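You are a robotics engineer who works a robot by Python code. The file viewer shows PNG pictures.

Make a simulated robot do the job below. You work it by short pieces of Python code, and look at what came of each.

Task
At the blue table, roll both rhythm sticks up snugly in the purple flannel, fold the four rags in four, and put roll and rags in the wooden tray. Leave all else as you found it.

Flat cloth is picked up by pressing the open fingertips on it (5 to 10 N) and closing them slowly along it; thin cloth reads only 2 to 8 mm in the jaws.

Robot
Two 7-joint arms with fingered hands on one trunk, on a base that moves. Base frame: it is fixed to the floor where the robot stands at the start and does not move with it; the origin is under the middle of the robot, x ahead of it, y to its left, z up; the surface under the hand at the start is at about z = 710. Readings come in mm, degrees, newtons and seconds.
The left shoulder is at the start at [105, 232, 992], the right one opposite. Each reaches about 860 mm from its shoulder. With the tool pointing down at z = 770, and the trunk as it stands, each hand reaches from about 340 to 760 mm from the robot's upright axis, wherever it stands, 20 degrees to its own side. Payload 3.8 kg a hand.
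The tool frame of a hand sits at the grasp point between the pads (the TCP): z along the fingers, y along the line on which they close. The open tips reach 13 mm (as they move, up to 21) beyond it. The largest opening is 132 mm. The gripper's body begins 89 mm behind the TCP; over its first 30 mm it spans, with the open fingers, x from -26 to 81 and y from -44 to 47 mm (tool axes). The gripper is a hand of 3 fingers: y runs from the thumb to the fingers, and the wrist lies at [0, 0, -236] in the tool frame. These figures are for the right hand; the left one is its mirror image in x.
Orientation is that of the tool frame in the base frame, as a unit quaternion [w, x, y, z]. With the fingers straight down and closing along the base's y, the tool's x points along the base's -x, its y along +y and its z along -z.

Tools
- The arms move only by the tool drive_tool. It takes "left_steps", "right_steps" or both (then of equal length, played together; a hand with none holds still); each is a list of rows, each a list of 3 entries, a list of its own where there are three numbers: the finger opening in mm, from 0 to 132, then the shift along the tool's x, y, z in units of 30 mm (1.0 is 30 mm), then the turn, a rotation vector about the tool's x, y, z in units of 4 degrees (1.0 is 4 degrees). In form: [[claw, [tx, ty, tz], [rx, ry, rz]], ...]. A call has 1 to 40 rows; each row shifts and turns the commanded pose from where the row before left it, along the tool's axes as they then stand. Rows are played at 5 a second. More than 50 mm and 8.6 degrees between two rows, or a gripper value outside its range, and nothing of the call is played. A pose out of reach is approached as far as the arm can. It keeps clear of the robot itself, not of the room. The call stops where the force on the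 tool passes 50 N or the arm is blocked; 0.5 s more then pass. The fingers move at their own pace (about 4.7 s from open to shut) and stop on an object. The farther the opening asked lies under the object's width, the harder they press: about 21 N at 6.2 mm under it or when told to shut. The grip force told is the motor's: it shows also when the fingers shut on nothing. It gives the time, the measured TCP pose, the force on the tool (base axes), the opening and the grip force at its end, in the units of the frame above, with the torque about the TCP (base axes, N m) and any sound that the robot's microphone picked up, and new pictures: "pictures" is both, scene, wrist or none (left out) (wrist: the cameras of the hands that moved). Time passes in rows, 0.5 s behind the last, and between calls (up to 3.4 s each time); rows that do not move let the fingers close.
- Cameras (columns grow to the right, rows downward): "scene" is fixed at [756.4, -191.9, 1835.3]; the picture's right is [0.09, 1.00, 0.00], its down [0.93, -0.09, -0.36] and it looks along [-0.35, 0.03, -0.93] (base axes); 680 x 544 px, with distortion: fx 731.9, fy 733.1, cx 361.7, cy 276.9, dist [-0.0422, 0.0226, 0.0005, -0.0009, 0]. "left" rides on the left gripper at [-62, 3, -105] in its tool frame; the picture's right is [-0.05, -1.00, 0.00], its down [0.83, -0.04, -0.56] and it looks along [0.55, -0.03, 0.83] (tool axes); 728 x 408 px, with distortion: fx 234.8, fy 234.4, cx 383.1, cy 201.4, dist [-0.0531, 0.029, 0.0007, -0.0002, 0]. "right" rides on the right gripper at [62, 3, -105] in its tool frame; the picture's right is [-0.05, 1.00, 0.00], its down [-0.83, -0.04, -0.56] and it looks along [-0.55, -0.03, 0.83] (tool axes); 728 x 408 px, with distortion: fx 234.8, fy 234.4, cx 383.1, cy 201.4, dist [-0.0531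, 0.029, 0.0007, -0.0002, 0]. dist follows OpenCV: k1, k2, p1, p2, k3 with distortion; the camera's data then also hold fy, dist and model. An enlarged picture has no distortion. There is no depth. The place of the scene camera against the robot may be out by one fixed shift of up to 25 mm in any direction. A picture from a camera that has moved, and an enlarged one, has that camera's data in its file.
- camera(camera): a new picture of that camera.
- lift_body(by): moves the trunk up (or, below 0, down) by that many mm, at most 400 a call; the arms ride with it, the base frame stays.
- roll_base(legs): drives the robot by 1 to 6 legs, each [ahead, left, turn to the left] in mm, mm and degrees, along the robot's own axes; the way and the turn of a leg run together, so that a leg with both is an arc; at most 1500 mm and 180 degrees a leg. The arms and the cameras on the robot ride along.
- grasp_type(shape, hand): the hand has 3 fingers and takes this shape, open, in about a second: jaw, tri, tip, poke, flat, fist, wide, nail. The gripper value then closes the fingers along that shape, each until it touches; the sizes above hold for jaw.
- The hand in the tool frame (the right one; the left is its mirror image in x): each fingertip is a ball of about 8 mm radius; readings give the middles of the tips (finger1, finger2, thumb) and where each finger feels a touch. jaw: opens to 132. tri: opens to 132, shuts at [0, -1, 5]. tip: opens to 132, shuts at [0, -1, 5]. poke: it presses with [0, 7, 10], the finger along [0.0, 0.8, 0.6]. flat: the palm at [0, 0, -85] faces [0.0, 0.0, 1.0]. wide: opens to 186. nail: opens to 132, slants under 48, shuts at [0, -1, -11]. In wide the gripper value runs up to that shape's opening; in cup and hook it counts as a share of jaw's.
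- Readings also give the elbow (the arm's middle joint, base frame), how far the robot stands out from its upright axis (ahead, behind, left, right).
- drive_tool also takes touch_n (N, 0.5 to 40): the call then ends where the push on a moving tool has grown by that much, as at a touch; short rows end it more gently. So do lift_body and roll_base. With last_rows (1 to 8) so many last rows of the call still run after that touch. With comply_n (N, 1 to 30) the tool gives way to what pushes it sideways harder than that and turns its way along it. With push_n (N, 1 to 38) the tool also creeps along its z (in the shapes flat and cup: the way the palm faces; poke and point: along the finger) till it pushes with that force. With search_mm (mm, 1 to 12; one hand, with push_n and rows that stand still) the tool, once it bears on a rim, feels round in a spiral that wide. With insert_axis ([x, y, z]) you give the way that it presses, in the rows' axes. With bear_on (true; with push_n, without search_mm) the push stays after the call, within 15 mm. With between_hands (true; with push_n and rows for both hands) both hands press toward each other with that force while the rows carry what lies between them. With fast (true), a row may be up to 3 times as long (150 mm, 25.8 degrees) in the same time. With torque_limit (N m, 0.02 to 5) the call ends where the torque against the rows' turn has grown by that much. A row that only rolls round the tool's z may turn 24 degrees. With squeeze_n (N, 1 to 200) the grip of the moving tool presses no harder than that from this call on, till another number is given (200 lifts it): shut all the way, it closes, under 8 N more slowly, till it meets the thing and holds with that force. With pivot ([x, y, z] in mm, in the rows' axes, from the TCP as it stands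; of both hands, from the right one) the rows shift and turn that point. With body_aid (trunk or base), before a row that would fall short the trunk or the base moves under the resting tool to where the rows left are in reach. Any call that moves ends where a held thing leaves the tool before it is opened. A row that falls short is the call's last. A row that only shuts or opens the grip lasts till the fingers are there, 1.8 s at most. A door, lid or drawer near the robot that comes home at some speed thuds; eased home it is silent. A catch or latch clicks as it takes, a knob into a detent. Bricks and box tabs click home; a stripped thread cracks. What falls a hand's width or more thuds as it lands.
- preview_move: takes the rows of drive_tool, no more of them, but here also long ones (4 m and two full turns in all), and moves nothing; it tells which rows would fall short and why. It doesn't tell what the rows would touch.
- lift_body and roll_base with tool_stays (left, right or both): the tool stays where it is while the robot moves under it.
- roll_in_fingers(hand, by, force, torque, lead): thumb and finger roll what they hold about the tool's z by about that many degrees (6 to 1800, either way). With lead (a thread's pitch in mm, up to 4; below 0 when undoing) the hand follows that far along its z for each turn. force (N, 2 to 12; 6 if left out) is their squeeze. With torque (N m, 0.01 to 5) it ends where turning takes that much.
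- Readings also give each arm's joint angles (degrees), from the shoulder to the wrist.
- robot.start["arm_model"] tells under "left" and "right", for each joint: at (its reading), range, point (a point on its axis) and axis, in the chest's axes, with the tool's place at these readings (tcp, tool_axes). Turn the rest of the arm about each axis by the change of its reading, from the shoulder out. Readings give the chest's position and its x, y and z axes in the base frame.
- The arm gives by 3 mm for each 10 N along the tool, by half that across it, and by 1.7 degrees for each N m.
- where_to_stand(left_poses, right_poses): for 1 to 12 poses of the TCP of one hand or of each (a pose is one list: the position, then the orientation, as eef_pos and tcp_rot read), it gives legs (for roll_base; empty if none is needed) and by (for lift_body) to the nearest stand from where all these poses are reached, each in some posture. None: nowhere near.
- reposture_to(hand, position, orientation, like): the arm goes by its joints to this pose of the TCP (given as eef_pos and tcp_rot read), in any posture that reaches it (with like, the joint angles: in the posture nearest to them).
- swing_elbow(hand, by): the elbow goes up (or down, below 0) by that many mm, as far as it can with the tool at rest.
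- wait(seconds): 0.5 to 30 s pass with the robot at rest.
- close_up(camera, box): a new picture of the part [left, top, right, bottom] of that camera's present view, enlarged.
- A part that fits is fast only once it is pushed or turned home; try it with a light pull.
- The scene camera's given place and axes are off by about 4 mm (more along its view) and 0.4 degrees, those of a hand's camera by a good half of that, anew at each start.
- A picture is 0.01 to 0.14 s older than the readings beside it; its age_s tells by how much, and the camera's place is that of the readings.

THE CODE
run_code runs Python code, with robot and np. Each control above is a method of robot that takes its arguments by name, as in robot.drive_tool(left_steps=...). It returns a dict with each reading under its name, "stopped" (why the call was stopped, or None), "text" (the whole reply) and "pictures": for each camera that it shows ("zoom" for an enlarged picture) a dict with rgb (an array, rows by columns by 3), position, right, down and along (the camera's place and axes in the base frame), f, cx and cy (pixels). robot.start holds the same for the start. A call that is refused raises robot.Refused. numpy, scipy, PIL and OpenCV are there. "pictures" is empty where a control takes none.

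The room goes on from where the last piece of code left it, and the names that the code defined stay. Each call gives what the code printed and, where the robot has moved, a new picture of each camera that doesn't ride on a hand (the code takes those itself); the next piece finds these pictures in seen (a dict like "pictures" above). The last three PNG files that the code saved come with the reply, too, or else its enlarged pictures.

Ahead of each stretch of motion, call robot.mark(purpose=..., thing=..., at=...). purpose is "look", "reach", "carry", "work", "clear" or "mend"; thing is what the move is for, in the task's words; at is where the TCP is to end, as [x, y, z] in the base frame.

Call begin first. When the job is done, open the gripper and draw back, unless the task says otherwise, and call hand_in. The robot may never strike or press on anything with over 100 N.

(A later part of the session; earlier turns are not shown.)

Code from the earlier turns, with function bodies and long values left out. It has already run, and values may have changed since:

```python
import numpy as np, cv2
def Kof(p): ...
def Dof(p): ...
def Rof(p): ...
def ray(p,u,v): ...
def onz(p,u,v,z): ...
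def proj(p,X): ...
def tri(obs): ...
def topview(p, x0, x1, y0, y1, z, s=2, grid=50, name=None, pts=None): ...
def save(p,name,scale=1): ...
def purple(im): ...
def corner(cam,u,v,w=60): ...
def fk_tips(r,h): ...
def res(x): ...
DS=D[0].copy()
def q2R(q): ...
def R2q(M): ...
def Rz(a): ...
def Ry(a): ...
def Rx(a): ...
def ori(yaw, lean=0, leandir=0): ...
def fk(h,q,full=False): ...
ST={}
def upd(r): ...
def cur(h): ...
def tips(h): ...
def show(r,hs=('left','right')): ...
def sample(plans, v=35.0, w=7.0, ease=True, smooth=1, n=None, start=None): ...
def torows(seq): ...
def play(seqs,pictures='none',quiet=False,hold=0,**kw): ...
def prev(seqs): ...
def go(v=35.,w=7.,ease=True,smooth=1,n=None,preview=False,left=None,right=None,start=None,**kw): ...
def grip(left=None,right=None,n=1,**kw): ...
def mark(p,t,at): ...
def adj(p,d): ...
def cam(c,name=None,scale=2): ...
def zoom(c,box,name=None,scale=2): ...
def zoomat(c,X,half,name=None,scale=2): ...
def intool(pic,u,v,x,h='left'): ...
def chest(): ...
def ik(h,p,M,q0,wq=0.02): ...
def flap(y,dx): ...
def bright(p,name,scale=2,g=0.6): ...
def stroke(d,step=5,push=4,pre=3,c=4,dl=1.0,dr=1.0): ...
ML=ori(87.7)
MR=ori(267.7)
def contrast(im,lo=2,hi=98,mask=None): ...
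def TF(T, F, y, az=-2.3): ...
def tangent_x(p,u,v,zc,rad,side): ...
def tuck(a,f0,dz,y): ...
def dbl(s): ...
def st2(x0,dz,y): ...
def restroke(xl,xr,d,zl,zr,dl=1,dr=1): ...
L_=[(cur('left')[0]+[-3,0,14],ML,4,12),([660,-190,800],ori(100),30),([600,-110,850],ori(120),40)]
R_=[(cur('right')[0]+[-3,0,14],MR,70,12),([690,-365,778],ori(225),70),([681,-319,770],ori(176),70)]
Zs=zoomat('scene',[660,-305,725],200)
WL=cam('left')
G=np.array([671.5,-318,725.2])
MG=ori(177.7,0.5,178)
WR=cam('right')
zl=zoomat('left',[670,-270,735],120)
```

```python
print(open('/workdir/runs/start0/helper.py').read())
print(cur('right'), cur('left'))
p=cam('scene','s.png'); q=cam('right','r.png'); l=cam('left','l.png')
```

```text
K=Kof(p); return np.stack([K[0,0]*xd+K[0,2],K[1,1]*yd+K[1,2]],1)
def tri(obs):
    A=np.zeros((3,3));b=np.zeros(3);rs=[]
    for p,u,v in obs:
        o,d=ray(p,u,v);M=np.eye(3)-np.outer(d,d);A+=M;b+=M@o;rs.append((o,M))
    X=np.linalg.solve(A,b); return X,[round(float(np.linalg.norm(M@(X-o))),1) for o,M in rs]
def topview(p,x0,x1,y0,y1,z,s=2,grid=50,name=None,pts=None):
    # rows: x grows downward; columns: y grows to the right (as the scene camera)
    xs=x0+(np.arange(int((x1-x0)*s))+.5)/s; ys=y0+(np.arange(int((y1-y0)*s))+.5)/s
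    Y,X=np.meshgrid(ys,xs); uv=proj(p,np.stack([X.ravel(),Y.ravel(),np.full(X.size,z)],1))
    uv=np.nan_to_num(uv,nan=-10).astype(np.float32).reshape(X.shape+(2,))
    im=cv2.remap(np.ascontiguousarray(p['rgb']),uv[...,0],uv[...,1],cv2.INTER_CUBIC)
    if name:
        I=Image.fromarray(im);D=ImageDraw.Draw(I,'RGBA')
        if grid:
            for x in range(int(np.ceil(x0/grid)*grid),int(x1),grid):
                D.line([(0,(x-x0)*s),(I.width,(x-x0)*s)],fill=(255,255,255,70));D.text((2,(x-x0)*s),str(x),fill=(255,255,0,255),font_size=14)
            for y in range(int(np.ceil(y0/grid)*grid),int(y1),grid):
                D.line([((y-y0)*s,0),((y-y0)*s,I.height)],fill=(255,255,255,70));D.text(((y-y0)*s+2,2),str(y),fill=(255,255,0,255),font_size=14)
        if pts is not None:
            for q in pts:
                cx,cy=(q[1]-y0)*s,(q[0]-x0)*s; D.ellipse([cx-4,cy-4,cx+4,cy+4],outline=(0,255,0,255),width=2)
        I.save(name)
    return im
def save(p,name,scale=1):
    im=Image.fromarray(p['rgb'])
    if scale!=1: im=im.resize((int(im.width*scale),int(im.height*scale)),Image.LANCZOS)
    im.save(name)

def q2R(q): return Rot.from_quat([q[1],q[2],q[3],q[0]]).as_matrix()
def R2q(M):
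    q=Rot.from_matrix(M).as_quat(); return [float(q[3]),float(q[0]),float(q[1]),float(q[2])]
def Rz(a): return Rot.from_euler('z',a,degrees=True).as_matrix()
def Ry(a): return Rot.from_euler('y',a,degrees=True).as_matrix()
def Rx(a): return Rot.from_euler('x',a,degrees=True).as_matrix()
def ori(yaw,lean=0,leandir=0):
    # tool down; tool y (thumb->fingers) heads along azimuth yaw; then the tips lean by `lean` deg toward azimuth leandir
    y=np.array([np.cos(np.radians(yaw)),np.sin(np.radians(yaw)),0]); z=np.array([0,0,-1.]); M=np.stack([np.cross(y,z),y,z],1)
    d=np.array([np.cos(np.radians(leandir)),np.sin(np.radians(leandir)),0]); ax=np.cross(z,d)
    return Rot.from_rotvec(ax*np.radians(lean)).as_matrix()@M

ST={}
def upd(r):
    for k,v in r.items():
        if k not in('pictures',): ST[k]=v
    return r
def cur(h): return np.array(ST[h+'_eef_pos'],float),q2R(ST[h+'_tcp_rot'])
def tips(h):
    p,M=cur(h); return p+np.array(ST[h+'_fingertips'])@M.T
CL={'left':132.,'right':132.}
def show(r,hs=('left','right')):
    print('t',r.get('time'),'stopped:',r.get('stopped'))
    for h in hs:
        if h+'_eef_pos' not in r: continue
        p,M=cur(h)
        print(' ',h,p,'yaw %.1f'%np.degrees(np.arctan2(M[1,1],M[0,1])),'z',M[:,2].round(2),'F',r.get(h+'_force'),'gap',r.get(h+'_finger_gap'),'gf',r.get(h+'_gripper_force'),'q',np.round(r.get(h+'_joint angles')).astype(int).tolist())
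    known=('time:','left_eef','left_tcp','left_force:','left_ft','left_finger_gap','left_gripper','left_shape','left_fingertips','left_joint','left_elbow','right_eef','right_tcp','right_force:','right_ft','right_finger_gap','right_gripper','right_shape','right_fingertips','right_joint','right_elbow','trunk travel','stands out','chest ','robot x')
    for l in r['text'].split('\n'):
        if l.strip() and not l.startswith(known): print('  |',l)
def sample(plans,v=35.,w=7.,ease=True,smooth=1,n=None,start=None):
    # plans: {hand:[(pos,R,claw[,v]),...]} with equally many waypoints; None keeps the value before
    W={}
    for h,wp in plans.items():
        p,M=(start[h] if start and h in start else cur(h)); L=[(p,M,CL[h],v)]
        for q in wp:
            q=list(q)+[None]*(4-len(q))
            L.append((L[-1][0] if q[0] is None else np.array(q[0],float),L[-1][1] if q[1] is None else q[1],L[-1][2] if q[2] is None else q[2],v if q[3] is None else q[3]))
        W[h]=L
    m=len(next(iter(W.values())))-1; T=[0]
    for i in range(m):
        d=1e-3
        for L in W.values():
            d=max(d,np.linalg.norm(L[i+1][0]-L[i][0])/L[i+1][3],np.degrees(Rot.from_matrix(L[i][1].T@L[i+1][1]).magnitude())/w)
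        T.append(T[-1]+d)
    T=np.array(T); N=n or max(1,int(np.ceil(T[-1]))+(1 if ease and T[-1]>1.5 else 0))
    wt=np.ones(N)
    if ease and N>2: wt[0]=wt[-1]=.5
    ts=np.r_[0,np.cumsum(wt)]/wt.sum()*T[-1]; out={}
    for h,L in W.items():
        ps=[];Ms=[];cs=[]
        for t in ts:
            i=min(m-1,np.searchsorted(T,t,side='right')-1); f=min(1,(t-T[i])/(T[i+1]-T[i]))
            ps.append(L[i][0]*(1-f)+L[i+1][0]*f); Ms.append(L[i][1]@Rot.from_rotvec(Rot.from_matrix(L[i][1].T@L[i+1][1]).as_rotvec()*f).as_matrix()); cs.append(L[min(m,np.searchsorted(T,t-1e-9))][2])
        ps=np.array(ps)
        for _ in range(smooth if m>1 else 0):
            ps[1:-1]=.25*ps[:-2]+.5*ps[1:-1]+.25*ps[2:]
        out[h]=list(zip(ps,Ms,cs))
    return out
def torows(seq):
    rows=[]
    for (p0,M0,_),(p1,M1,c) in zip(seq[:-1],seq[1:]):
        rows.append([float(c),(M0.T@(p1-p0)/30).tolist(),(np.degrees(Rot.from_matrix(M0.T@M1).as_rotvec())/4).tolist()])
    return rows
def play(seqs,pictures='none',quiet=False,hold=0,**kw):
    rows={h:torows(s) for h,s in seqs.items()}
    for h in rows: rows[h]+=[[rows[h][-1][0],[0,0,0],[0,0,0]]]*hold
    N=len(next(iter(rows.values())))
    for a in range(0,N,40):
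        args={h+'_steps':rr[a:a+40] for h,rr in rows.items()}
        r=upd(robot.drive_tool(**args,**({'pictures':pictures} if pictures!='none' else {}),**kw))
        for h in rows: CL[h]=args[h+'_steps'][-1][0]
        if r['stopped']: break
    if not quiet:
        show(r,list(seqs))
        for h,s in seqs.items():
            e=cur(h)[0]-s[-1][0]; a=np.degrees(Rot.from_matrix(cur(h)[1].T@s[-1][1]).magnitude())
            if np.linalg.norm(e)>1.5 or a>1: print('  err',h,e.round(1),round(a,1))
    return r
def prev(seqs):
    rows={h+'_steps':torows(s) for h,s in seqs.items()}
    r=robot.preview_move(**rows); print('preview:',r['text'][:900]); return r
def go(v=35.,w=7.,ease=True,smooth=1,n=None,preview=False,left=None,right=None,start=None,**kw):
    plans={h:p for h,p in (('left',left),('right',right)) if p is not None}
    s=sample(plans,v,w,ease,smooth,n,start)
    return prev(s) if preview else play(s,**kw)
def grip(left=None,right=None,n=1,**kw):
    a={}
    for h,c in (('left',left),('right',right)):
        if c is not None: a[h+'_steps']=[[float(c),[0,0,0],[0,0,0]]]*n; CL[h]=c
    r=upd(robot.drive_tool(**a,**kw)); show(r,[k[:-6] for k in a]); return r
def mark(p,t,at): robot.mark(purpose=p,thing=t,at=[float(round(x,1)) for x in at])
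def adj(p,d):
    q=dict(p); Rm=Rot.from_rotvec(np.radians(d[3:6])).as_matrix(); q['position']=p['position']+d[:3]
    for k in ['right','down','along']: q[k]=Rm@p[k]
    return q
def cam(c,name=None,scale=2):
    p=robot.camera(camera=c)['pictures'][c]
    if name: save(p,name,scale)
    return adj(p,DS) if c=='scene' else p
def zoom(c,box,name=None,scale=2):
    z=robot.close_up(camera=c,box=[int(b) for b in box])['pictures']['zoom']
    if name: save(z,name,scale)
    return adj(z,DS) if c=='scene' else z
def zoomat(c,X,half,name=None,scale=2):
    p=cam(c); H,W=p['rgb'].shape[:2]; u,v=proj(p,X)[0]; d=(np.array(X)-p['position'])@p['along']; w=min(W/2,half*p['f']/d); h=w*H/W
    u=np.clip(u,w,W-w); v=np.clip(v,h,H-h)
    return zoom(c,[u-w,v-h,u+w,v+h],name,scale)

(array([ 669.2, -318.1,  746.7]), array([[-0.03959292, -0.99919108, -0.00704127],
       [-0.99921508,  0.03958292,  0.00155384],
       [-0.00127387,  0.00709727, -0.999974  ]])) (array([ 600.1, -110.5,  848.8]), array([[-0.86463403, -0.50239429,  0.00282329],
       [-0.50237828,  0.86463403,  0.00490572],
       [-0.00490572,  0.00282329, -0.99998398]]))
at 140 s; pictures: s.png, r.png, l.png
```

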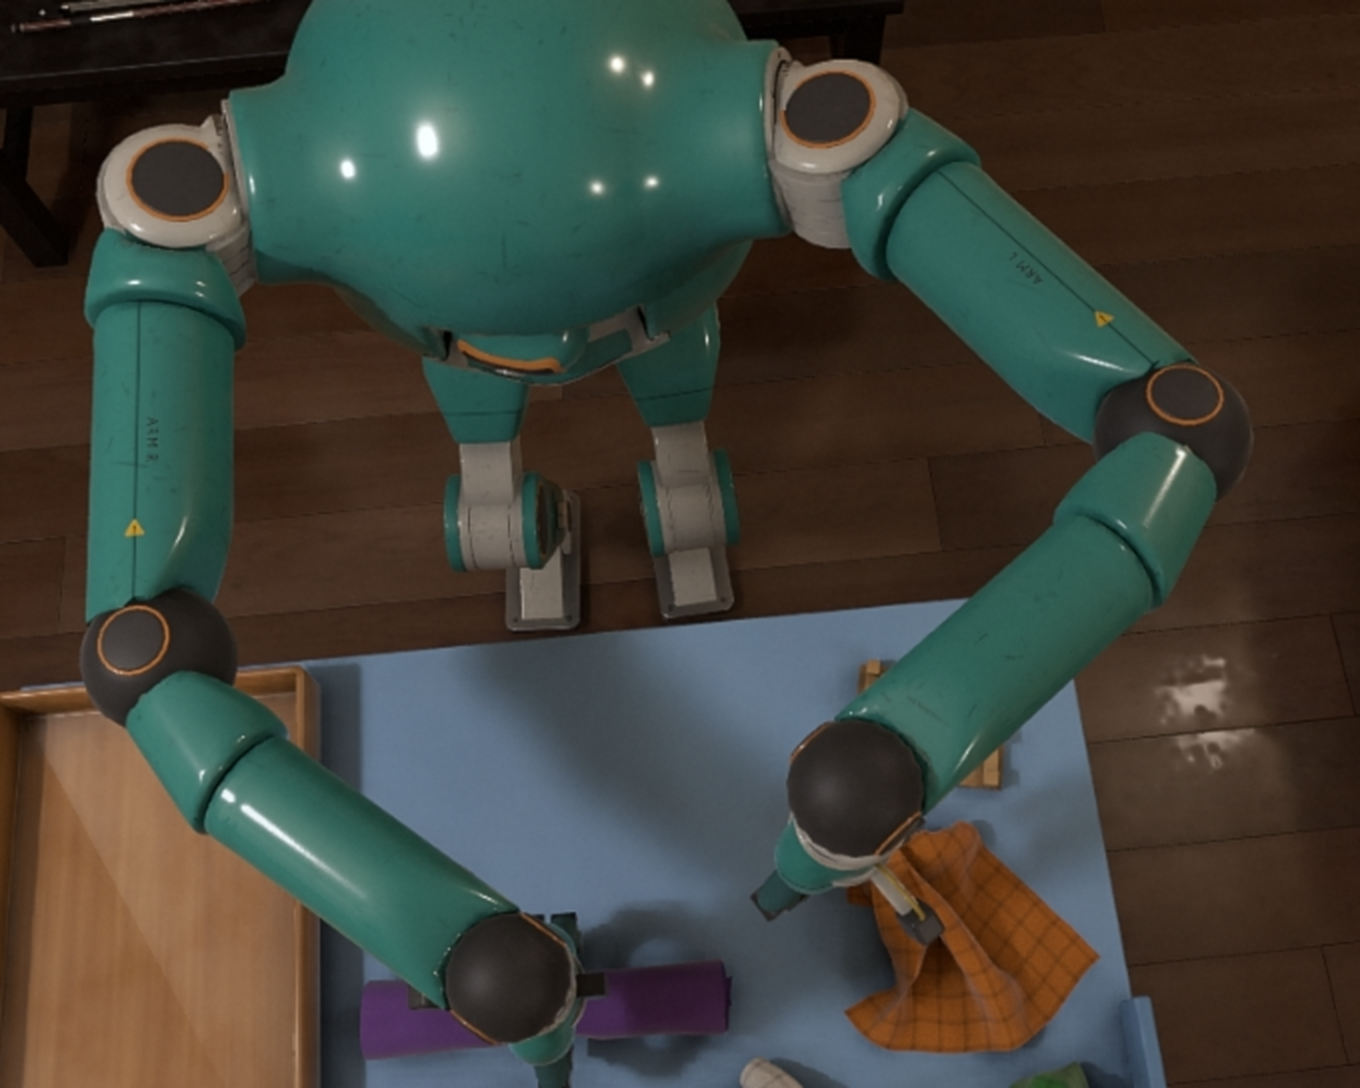

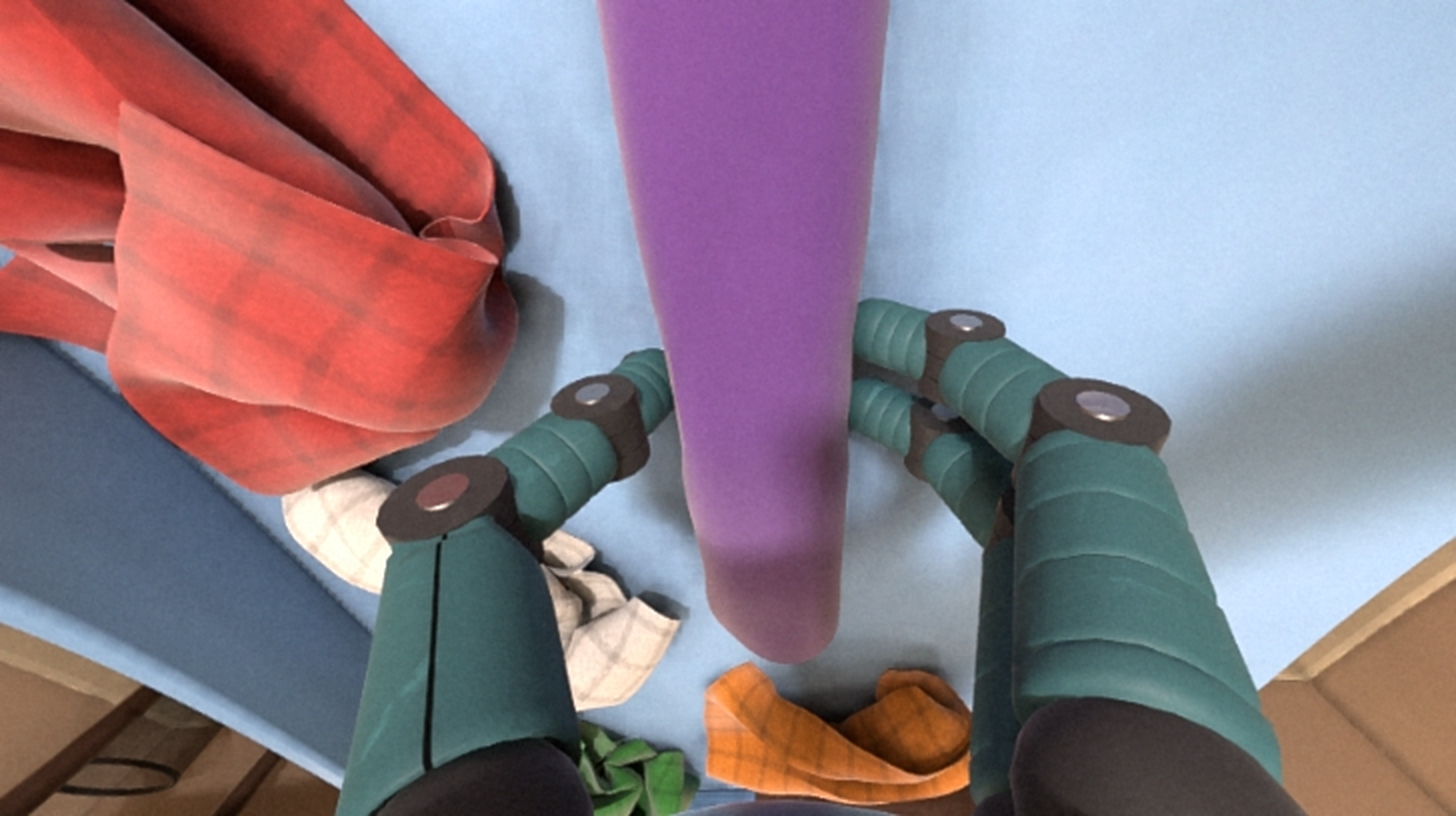

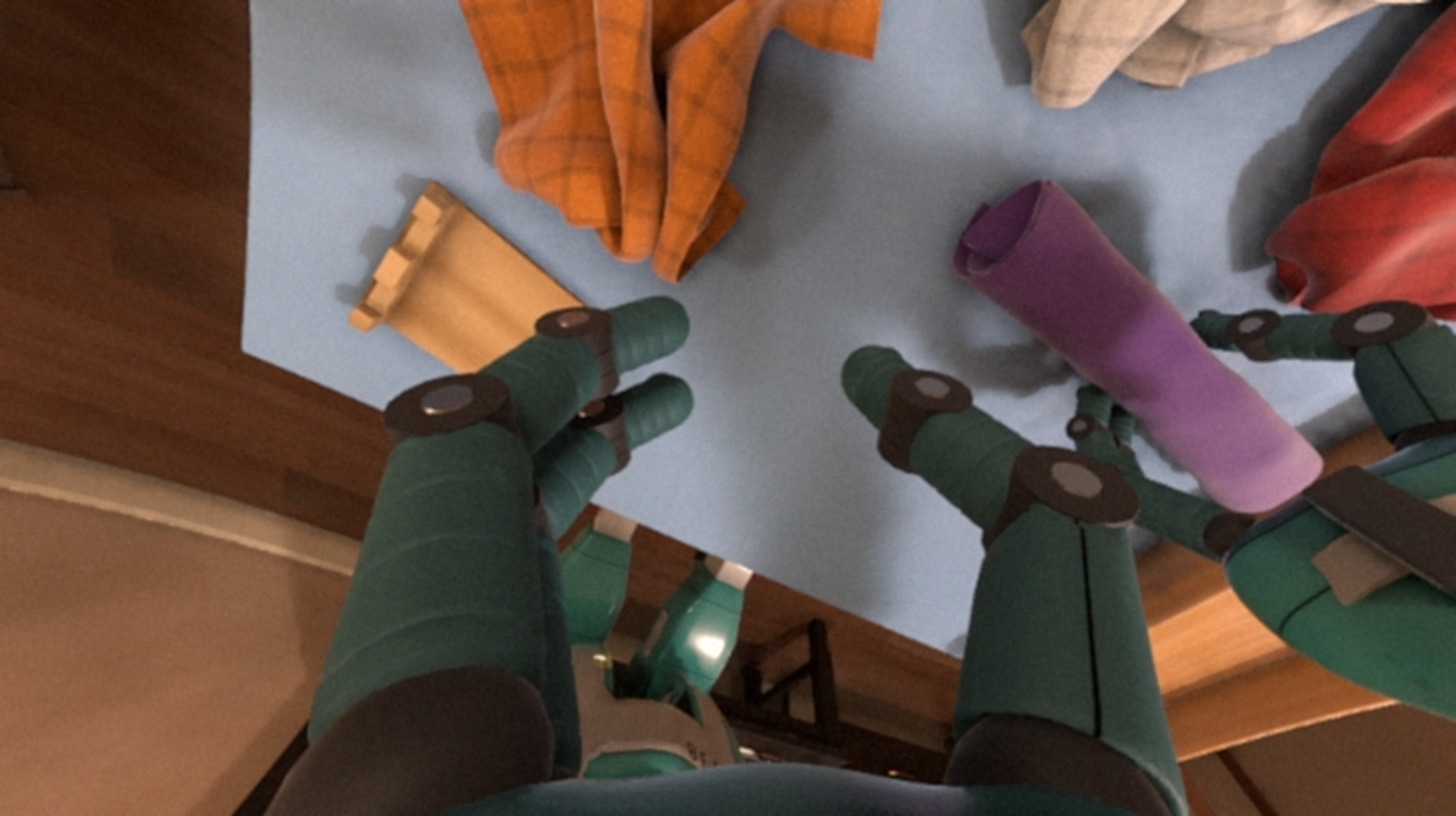

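```python
mark('carry','flannel roll',[550,-665,735])
wp=[((665,-325,800),ori(182),0,22),((635,-400,840),ori(208),0,32),((565,-580,838),ori(262),0,32),((550,-622,805),ori(270),0,22)]
go(right=wp,preview=True)
r=go(right=wp,squeeze_n=7)
p=cam('scene','s.png'); q=cam('right','r.png'); z=zoomat('left',(550,-622,790),200,'l.png')
```

```text
preview: every row is in reach
right fingertips at the last pose, as now bent (base frame): [[563.0, -648.0, 802.0], [539.0, -648.0, 801.0], [551.0, -590.0, 802.0]]
t 144.3 stopped: None
  right [ 551.3 -622.1  806.8] yaw -90.0 z [-0.   -0.01 -1.  ] F [-0.1, -0.1, -1.2] gap 40.6 gf 7.3 q [106, 88, -64, 101, -82, 93, -51]
  | right joints allow a turn about the tool's z of: [220.0, -120.0]
  err right [ 1.3 -0.1  1.8] 0.4
at 145 s; pictures: scene, s.png, r.png, l.png
```

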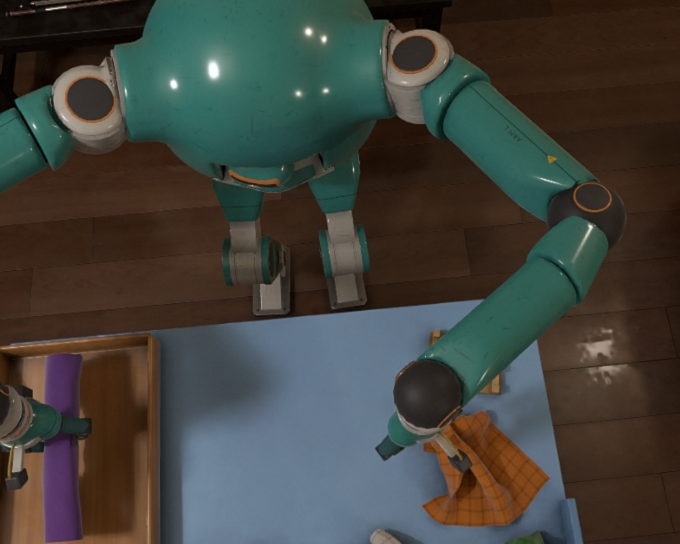

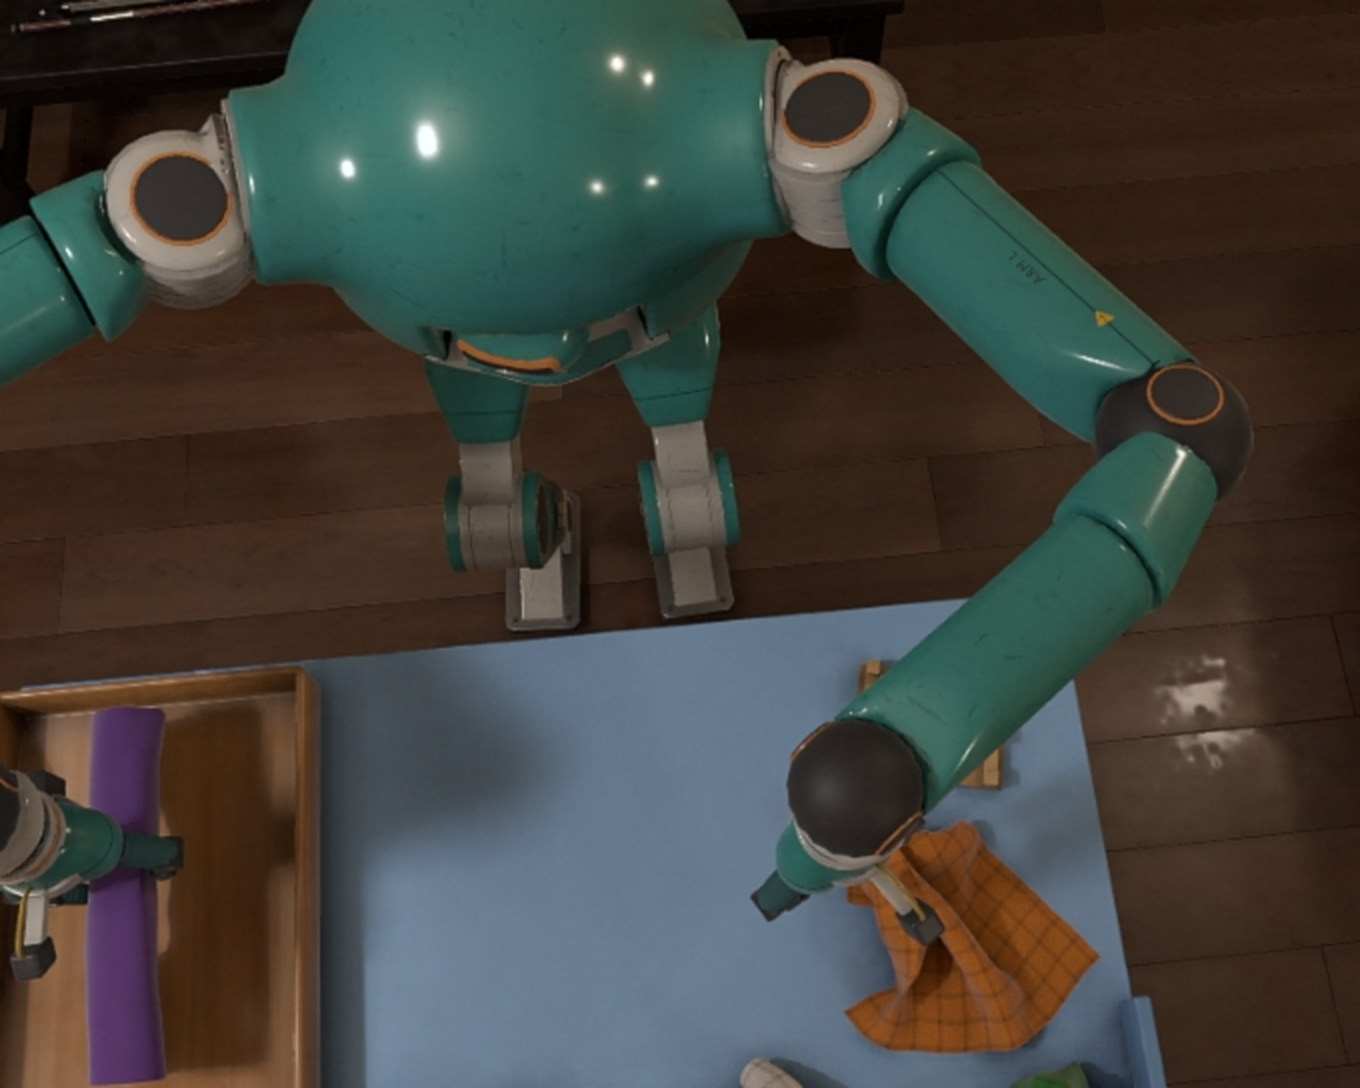

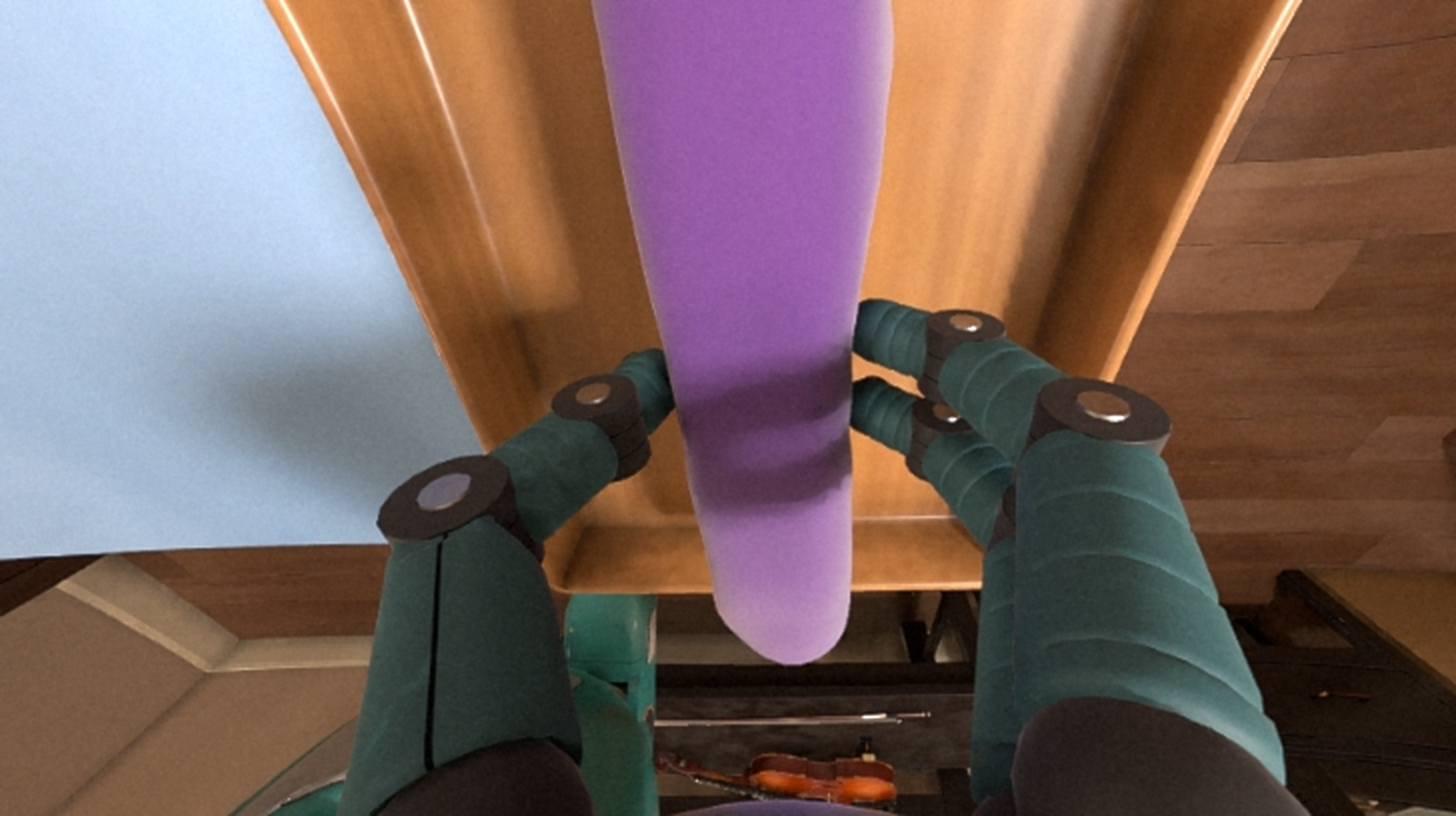

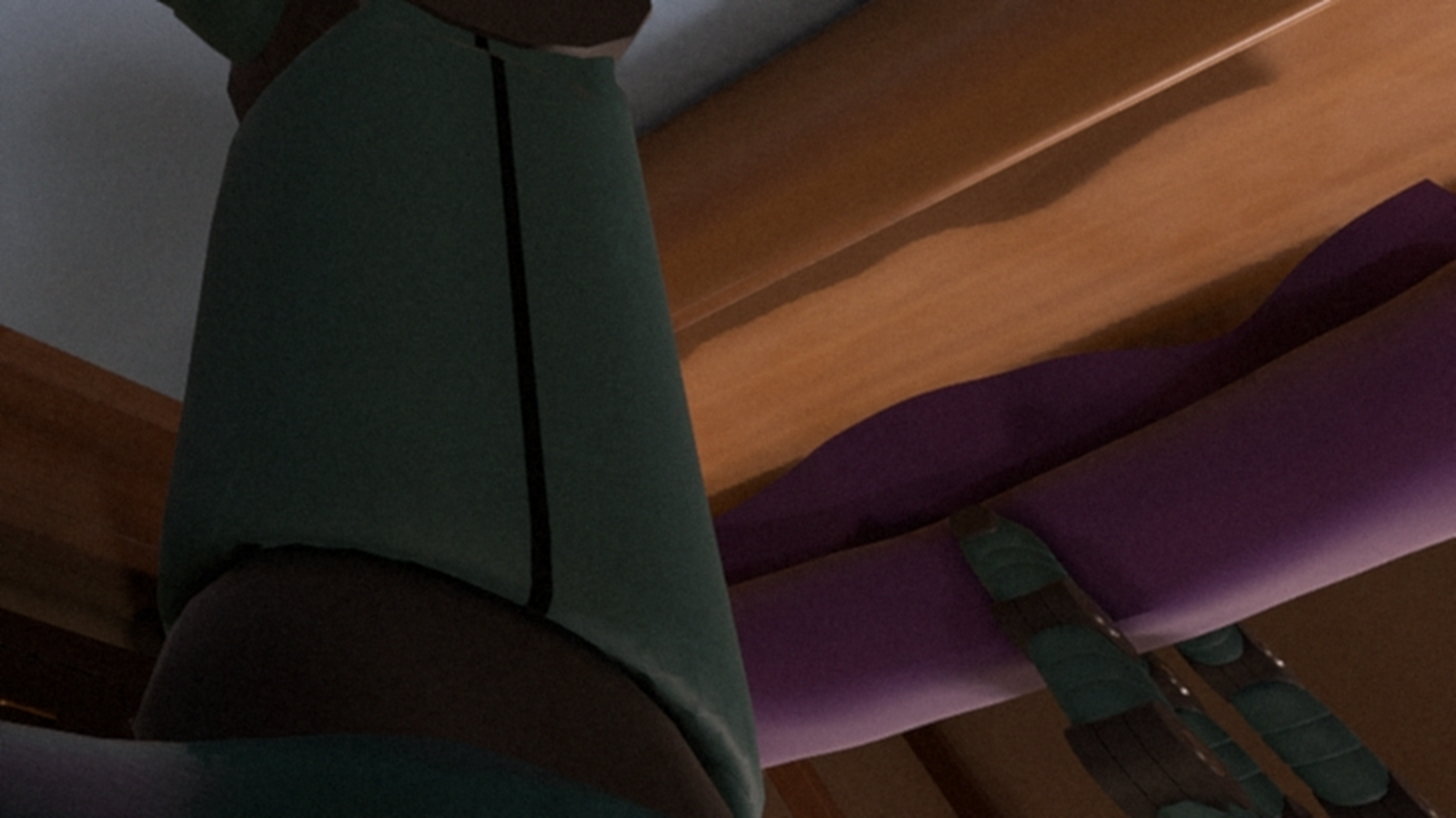

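```python
def ony(p,u,v,y):
    o,d=ray(p,u,v); return o+d*(y-o[1])/d[1]
def onx(p,u,v,x):
    o,d=ray(p,u,v); return o+d*(x-o[0])/d[0]
for uv in [(1000,370),(1425,182),(830,440),(1230,335)]:
    print(uv,[ony(z,uv[0]/2,uv[1]/2,y).round(0) for y in(-630,-645)])
for nm,uv,zz in [('near floor edge',(920,518),713),('near floor L',(590,527),713),('near rim',(920,590),758),('near rim L',(560,592),758),('right rim',(1290,10),758),('right rim',(1115,370),758),('left rim',(280,10),758),('left rim',(490,450),758),('left floor',(410,10),713),('left floor',(515,320),713),('right floor',(1150,10),713),('right floor',(1040,340),713)]:
    print(nm,onz(q,uv[0]/2,uv[1]/2,zz).round(0))
for uv in [(125,708),(125,1083)]: print('roll end',onz(p,uv[0]/2,uv[1]/2,812).round(0))
print('roll near end',onz(q,790/2,662/2,815))
zs=zoomat('scene',(550,-620,780),190,'s.png')
```

```text
(1000, 370) [array([ 566., -630.,  747.]), array([ 564., -645.,  741.])]
(1425, 182) [array([ 676., -630.,  746.]), array([ 677., -645.,  740.])]
(830, 440) [array([ 513., -630.,  746.]), array([ 509., -645.,  741.])]
(1230, 335) [array([ 617., -630.,  760.]), array([ 616., -645.,  755.])]
near floor edge [ 391. -709.  713.]
near floor L [ 394. -505.  713.]
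near rim [ 384. -698.  758.]
near rim L [ 393. -502.  758.]
right rim [ 623. -757.  758.]
right rim [ 519. -754.  758.]
left rim [ 636. -506.  758.]
left rim [ 493. -502.  758.]
left floor [ 642. -511.  713.]
left floor [ 533. -507.  713.]
right floor [ 630. -753.  713.]
right floor [ 510. -750.  713.]
roll end [ 431. -603.  812.]
roll end [ 690. -593.  812.]
roll near end [ 424.75041701 -625.18627606  815.        ]
at 145 s; pictures: s.png
```

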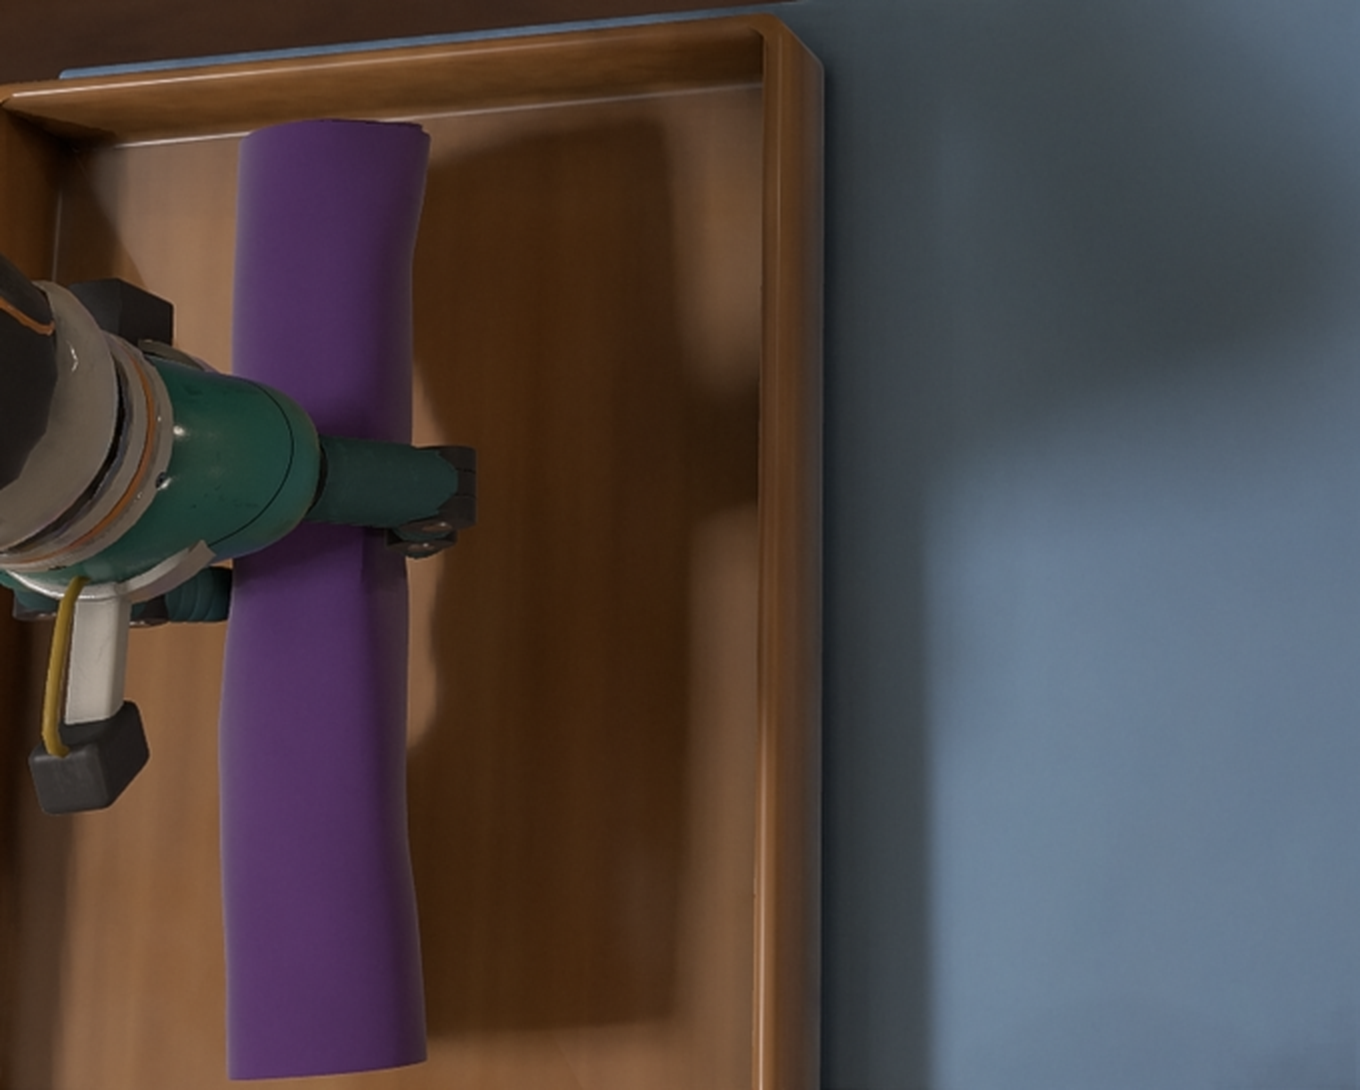

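```python
print(DS)
print('rim corner',tri([(zs,763/2,32/2),(q,565/2,588/2)]))
print('tips',tips('right'))
print(proj(zs,tips('right'))*2)
print('cam',q['position'],proj(zs,q['position'])*2)
for nm,uv,zz in [('near-right floor corner',(65,150),713),('rim near-left',(763,32),758),('rim near-right',(8,108),758),('left rim inner',(758,900),758),('left outer base',(822,900),709)]:
    print(nm,onz(zs,uv[0]/2,uv[1]/2,zz).round(0))
for uv in [(240,140),(430,140),(228,1075),(427,1060),(232,560),(408,560)]: print('roll',onz(zs,uv[0]/2,uv[1]/2,805).round(0))
print(ST['text'])
```

```text
[-8.87733286 -1.1605856   0.50163227 -0.32546     0.13406473 -0.64336922]
rim corner (array([ 393.68691774, -498.90894436,  751.75317597]), [5.2, 5.2])
tips [[ 562.78221663 -647.82667505  802.40831559]
 [ 538.57601871 -648.53597193  800.90935588]
 [ 551.38242143 -590.62636786  802.31071426]]
[[154.92800105 609.65686621]
 [159.85488673 522.61168252]
 [365.45735538 546.22888741]]
cam [ 613.6 -624.8  910.2] [[ 46.26573837 751.35217477]]
near-right floor corner [ 401. -724.  713.]
rim near-left [ 400. -493.  758.]
rim near-right [ 400. -721.  758.]
left rim inner [ 653. -494.  758.]
left outer base [ 651. -489.  709.]
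roll [ 431. -630.  805.]
roll [ 437. -576.  805.]
roll [ 687. -620.  805.]
roll [ 689. -568.  805.]
roll [ 552. -626.  805.]
roll [ 557. -578.  805.]
time: 144.3
left_eef_pos: [600.2, -110.4, 848.8]
left_tcp_rot: [0.002, -0.26, 0.965, 0.002]
left_force: [0.2, -0.5, 0.0]
left_ft_torque: [0.09, 0.03, -0.01]
left_finger_gap: 38.9
left_gripper_force: 0.1
left_shape: jaw
left_fingertips: [[-12.2, 28.6, 5.7], [12.1, 27.8, 4.9], [0.0, -28.9, 4.3]]
left_joint angles: [126.1, 63.7, -76.0, 89.2, -79.2, 95.2, -5.5]
left_elbow: [403.1, 112.0, 1053.9]
right_eef_pos: [551.3, -622.1, 806.8]
right_tcp_rot: [0.003, 1.0, 0.0, -0.002]
right_force: [-0.1, -0.1, -1.2]
right_ft_torque: [0.02, 0.01, -0.01]
right_finger_gap: 40.6
right_gripper_force: 7.3
right_shape: jaw
right_fingertips: [[11.5, 25.7, 4.5], [-12.7, 26.4, 6.1], [0.1, -31.5, 4.3]]
right_joint angles: [106.1, 88.4, -63.9, 101.2, -81.9, 92.7, -50.7]
right_elbow: [304.0, -786.1, 1026.9]
right joints allow a turn about the tool's z of: [220.0, -120.0]
trunk travel left (down, up): [-280.0, 202.0]
robot x, y, heading: [23.4, -282.5, 0.2]
stands out: [660.0, 290.0, 460.0, 570.0]
chest position: [82.5, -282.1, 983.5]
chest axes: [[0.8322, 0.0, -0.5545], [0.0, 1.0, 0.0], [0.5545, 0.0, 0.8322]]
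at 145 s; pictures: none, as the robot has not moved
```

```python
mark('carry','flannel roll',[540,-670,731])
r=go(right=[((542,-622,783),ori(270),0,14),((540,-645,762),None,0,12),((540,-664,746),None,0,10),((540,-670,740),None,0,8)],squeeze_n=7)
r=go(right=[((540,-671,724),None,0,3)],touch_n=3,ease=False,squeeze_n=7)
q=cam('right','r.png'); zs=zoomat('scene',(550,-620,740),190,'s.png'); z=zoomat('left',(550,-650,740),220,'l.png')
```

```text
t 146.9 stopped: None
  right [ 539.2 -669.7  739.1] yaw -89.8 z [-0.01 -0.   -1.  ] F [0.0, 0.1, -0.8] gap 40.6 gf 6.4 q [96, 93, -66, 101, -84, 82, -58]
  | right joints allow a turn about the tool's z of: [230.0, -110.0]
t 148.3 stopped: stopped in row 5 (right hand): the force on the tool changed by as much as was asked; the commanded pose now lies on the row's line, as far along as the tool got
  right [ 539.5 -669.8  733.8] yaw -89.8 z [-0. -0. -1.] F [-0.5, -0.4, 0.4] gap 40.6 gf 6.7 q [95, 93, -66, 101, -85, 81, -58]
  | right joints allow a turn about the tool's z of: [230.0, -110.0]
  | stopped in row 5 (right hand): the force on the tool changed by as much as was asked; the commanded pose now lies on the row's line, as far along as the tool got
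  err right [-0.5  1.2  9.8] 0.1
at 148 s; pictures: scene, r.png, s.png, l.png
```

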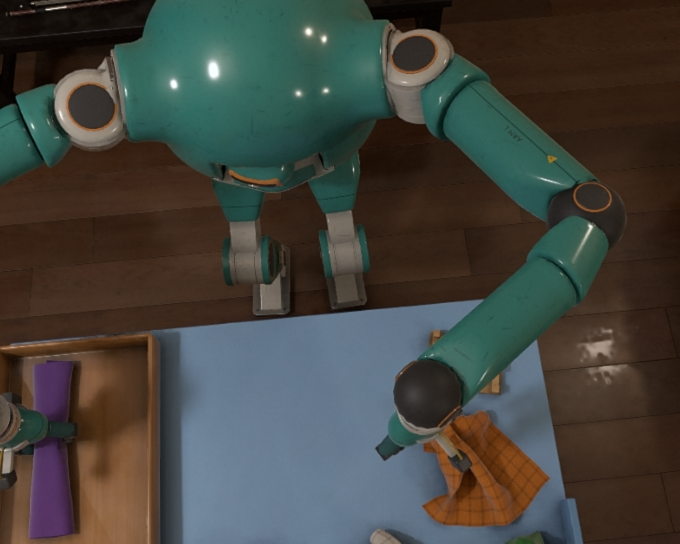

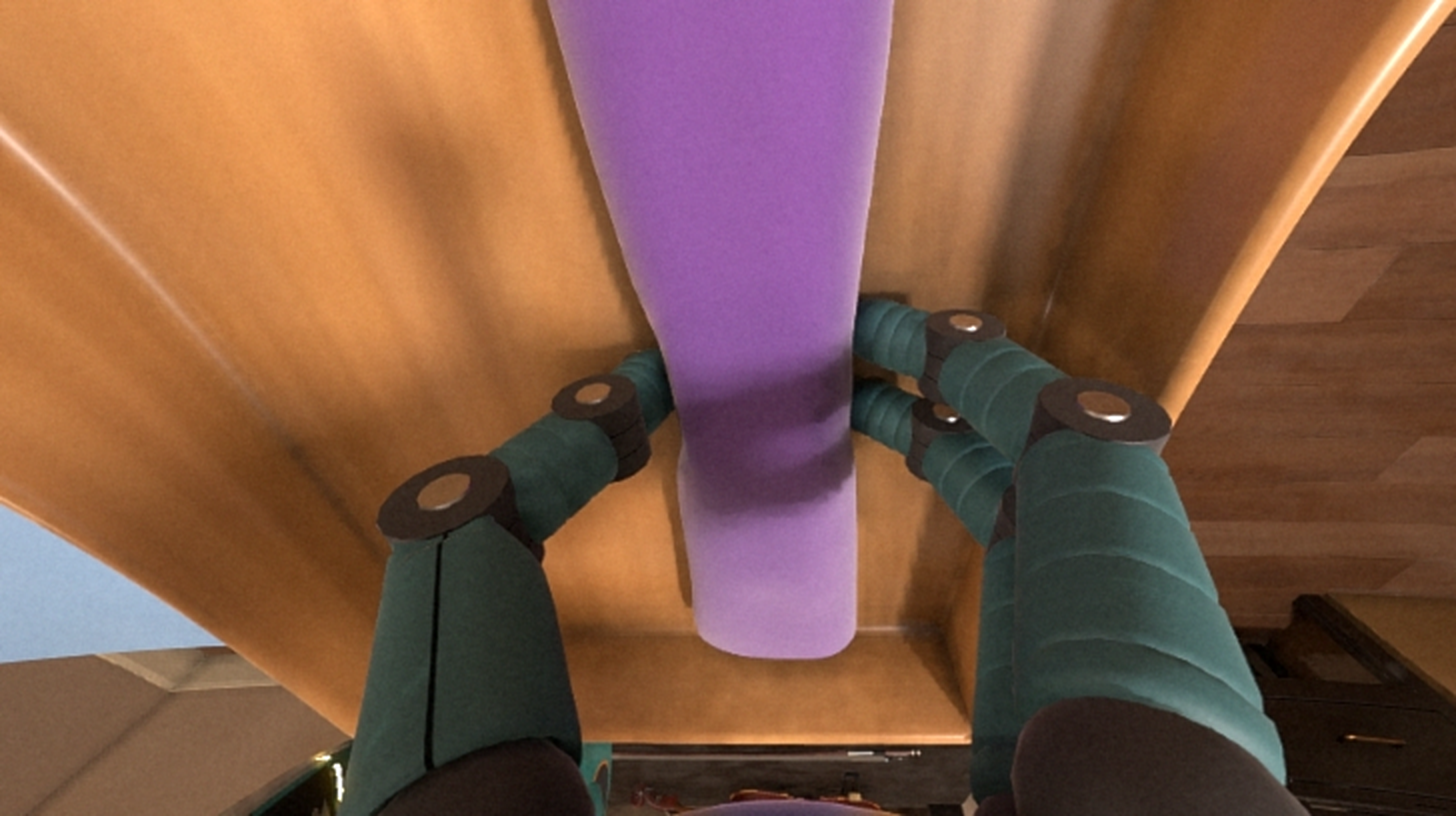

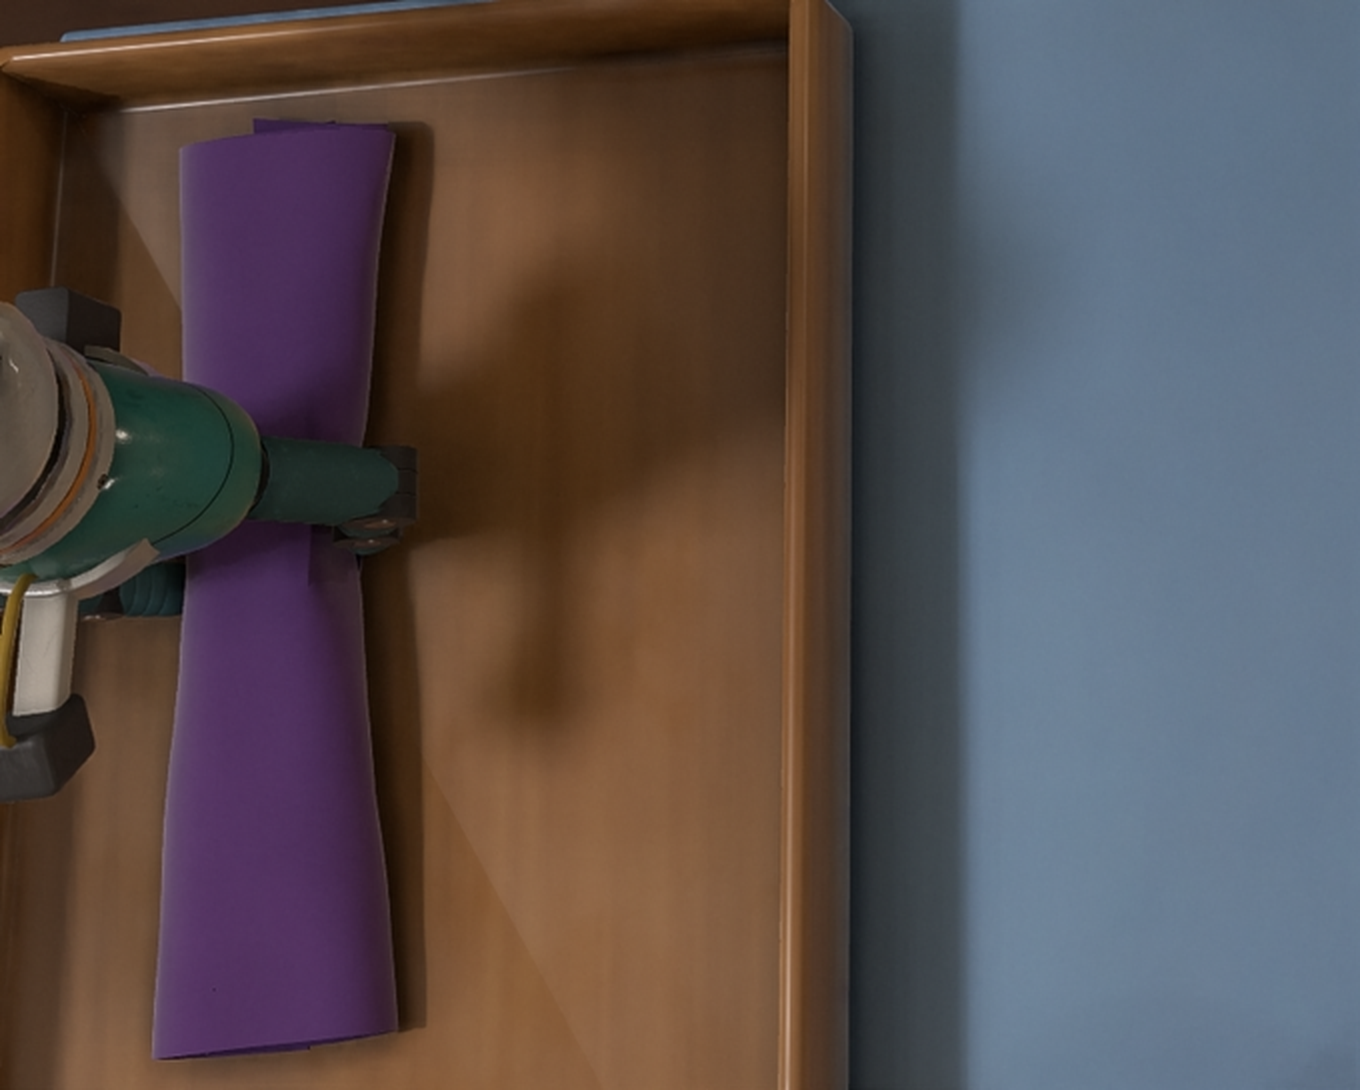

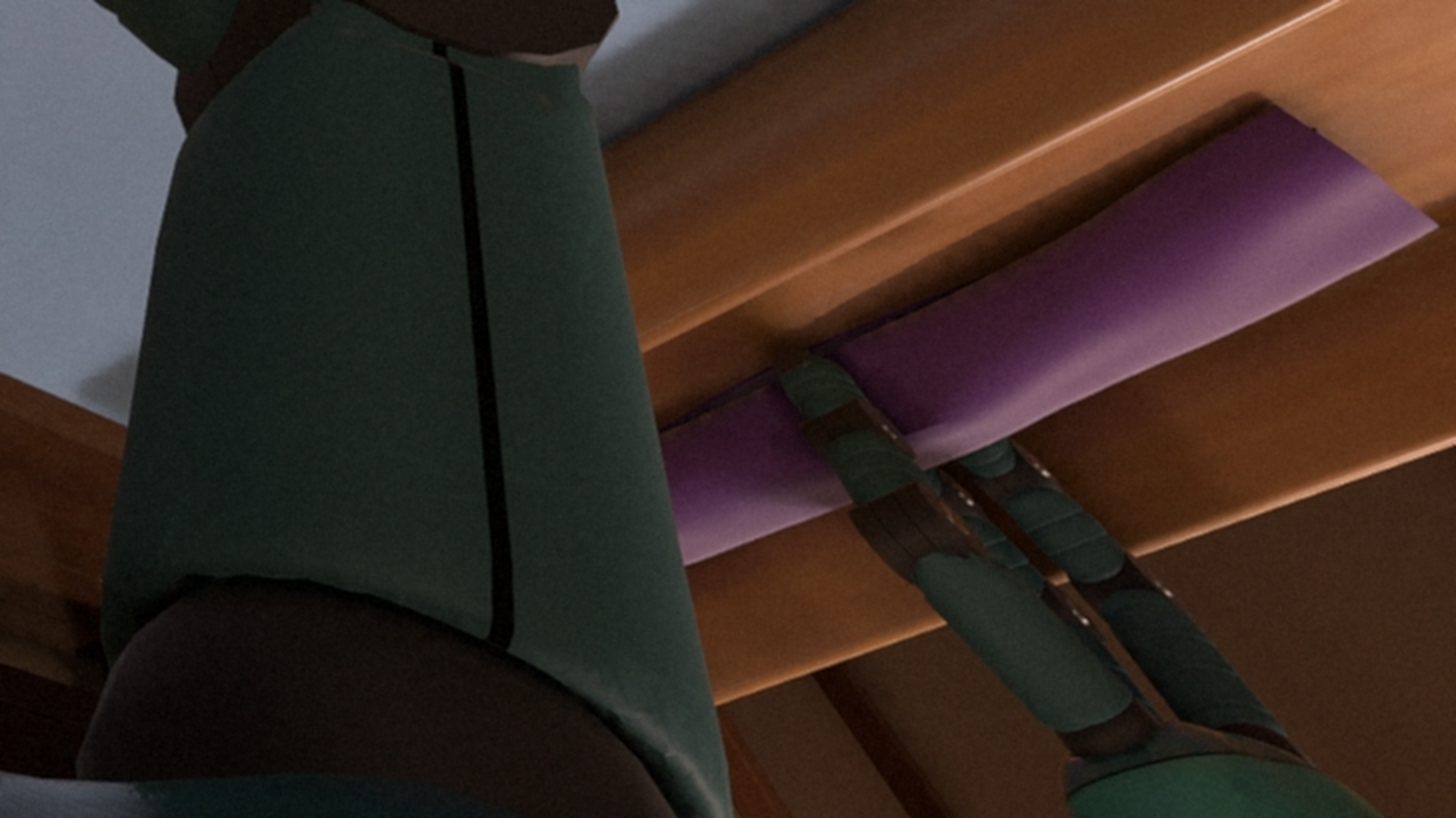

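```python
zo=zoomat('scene',(640,0,720),135,'s.png'); l=cam('left'); zl=zoom('left',[200,0,480,157],'l.png')
bright(zo,'s.png',2,0.7) if False else None
import inspect; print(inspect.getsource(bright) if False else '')
```

```text
at 148 s; pictures: s.png, l.png
```

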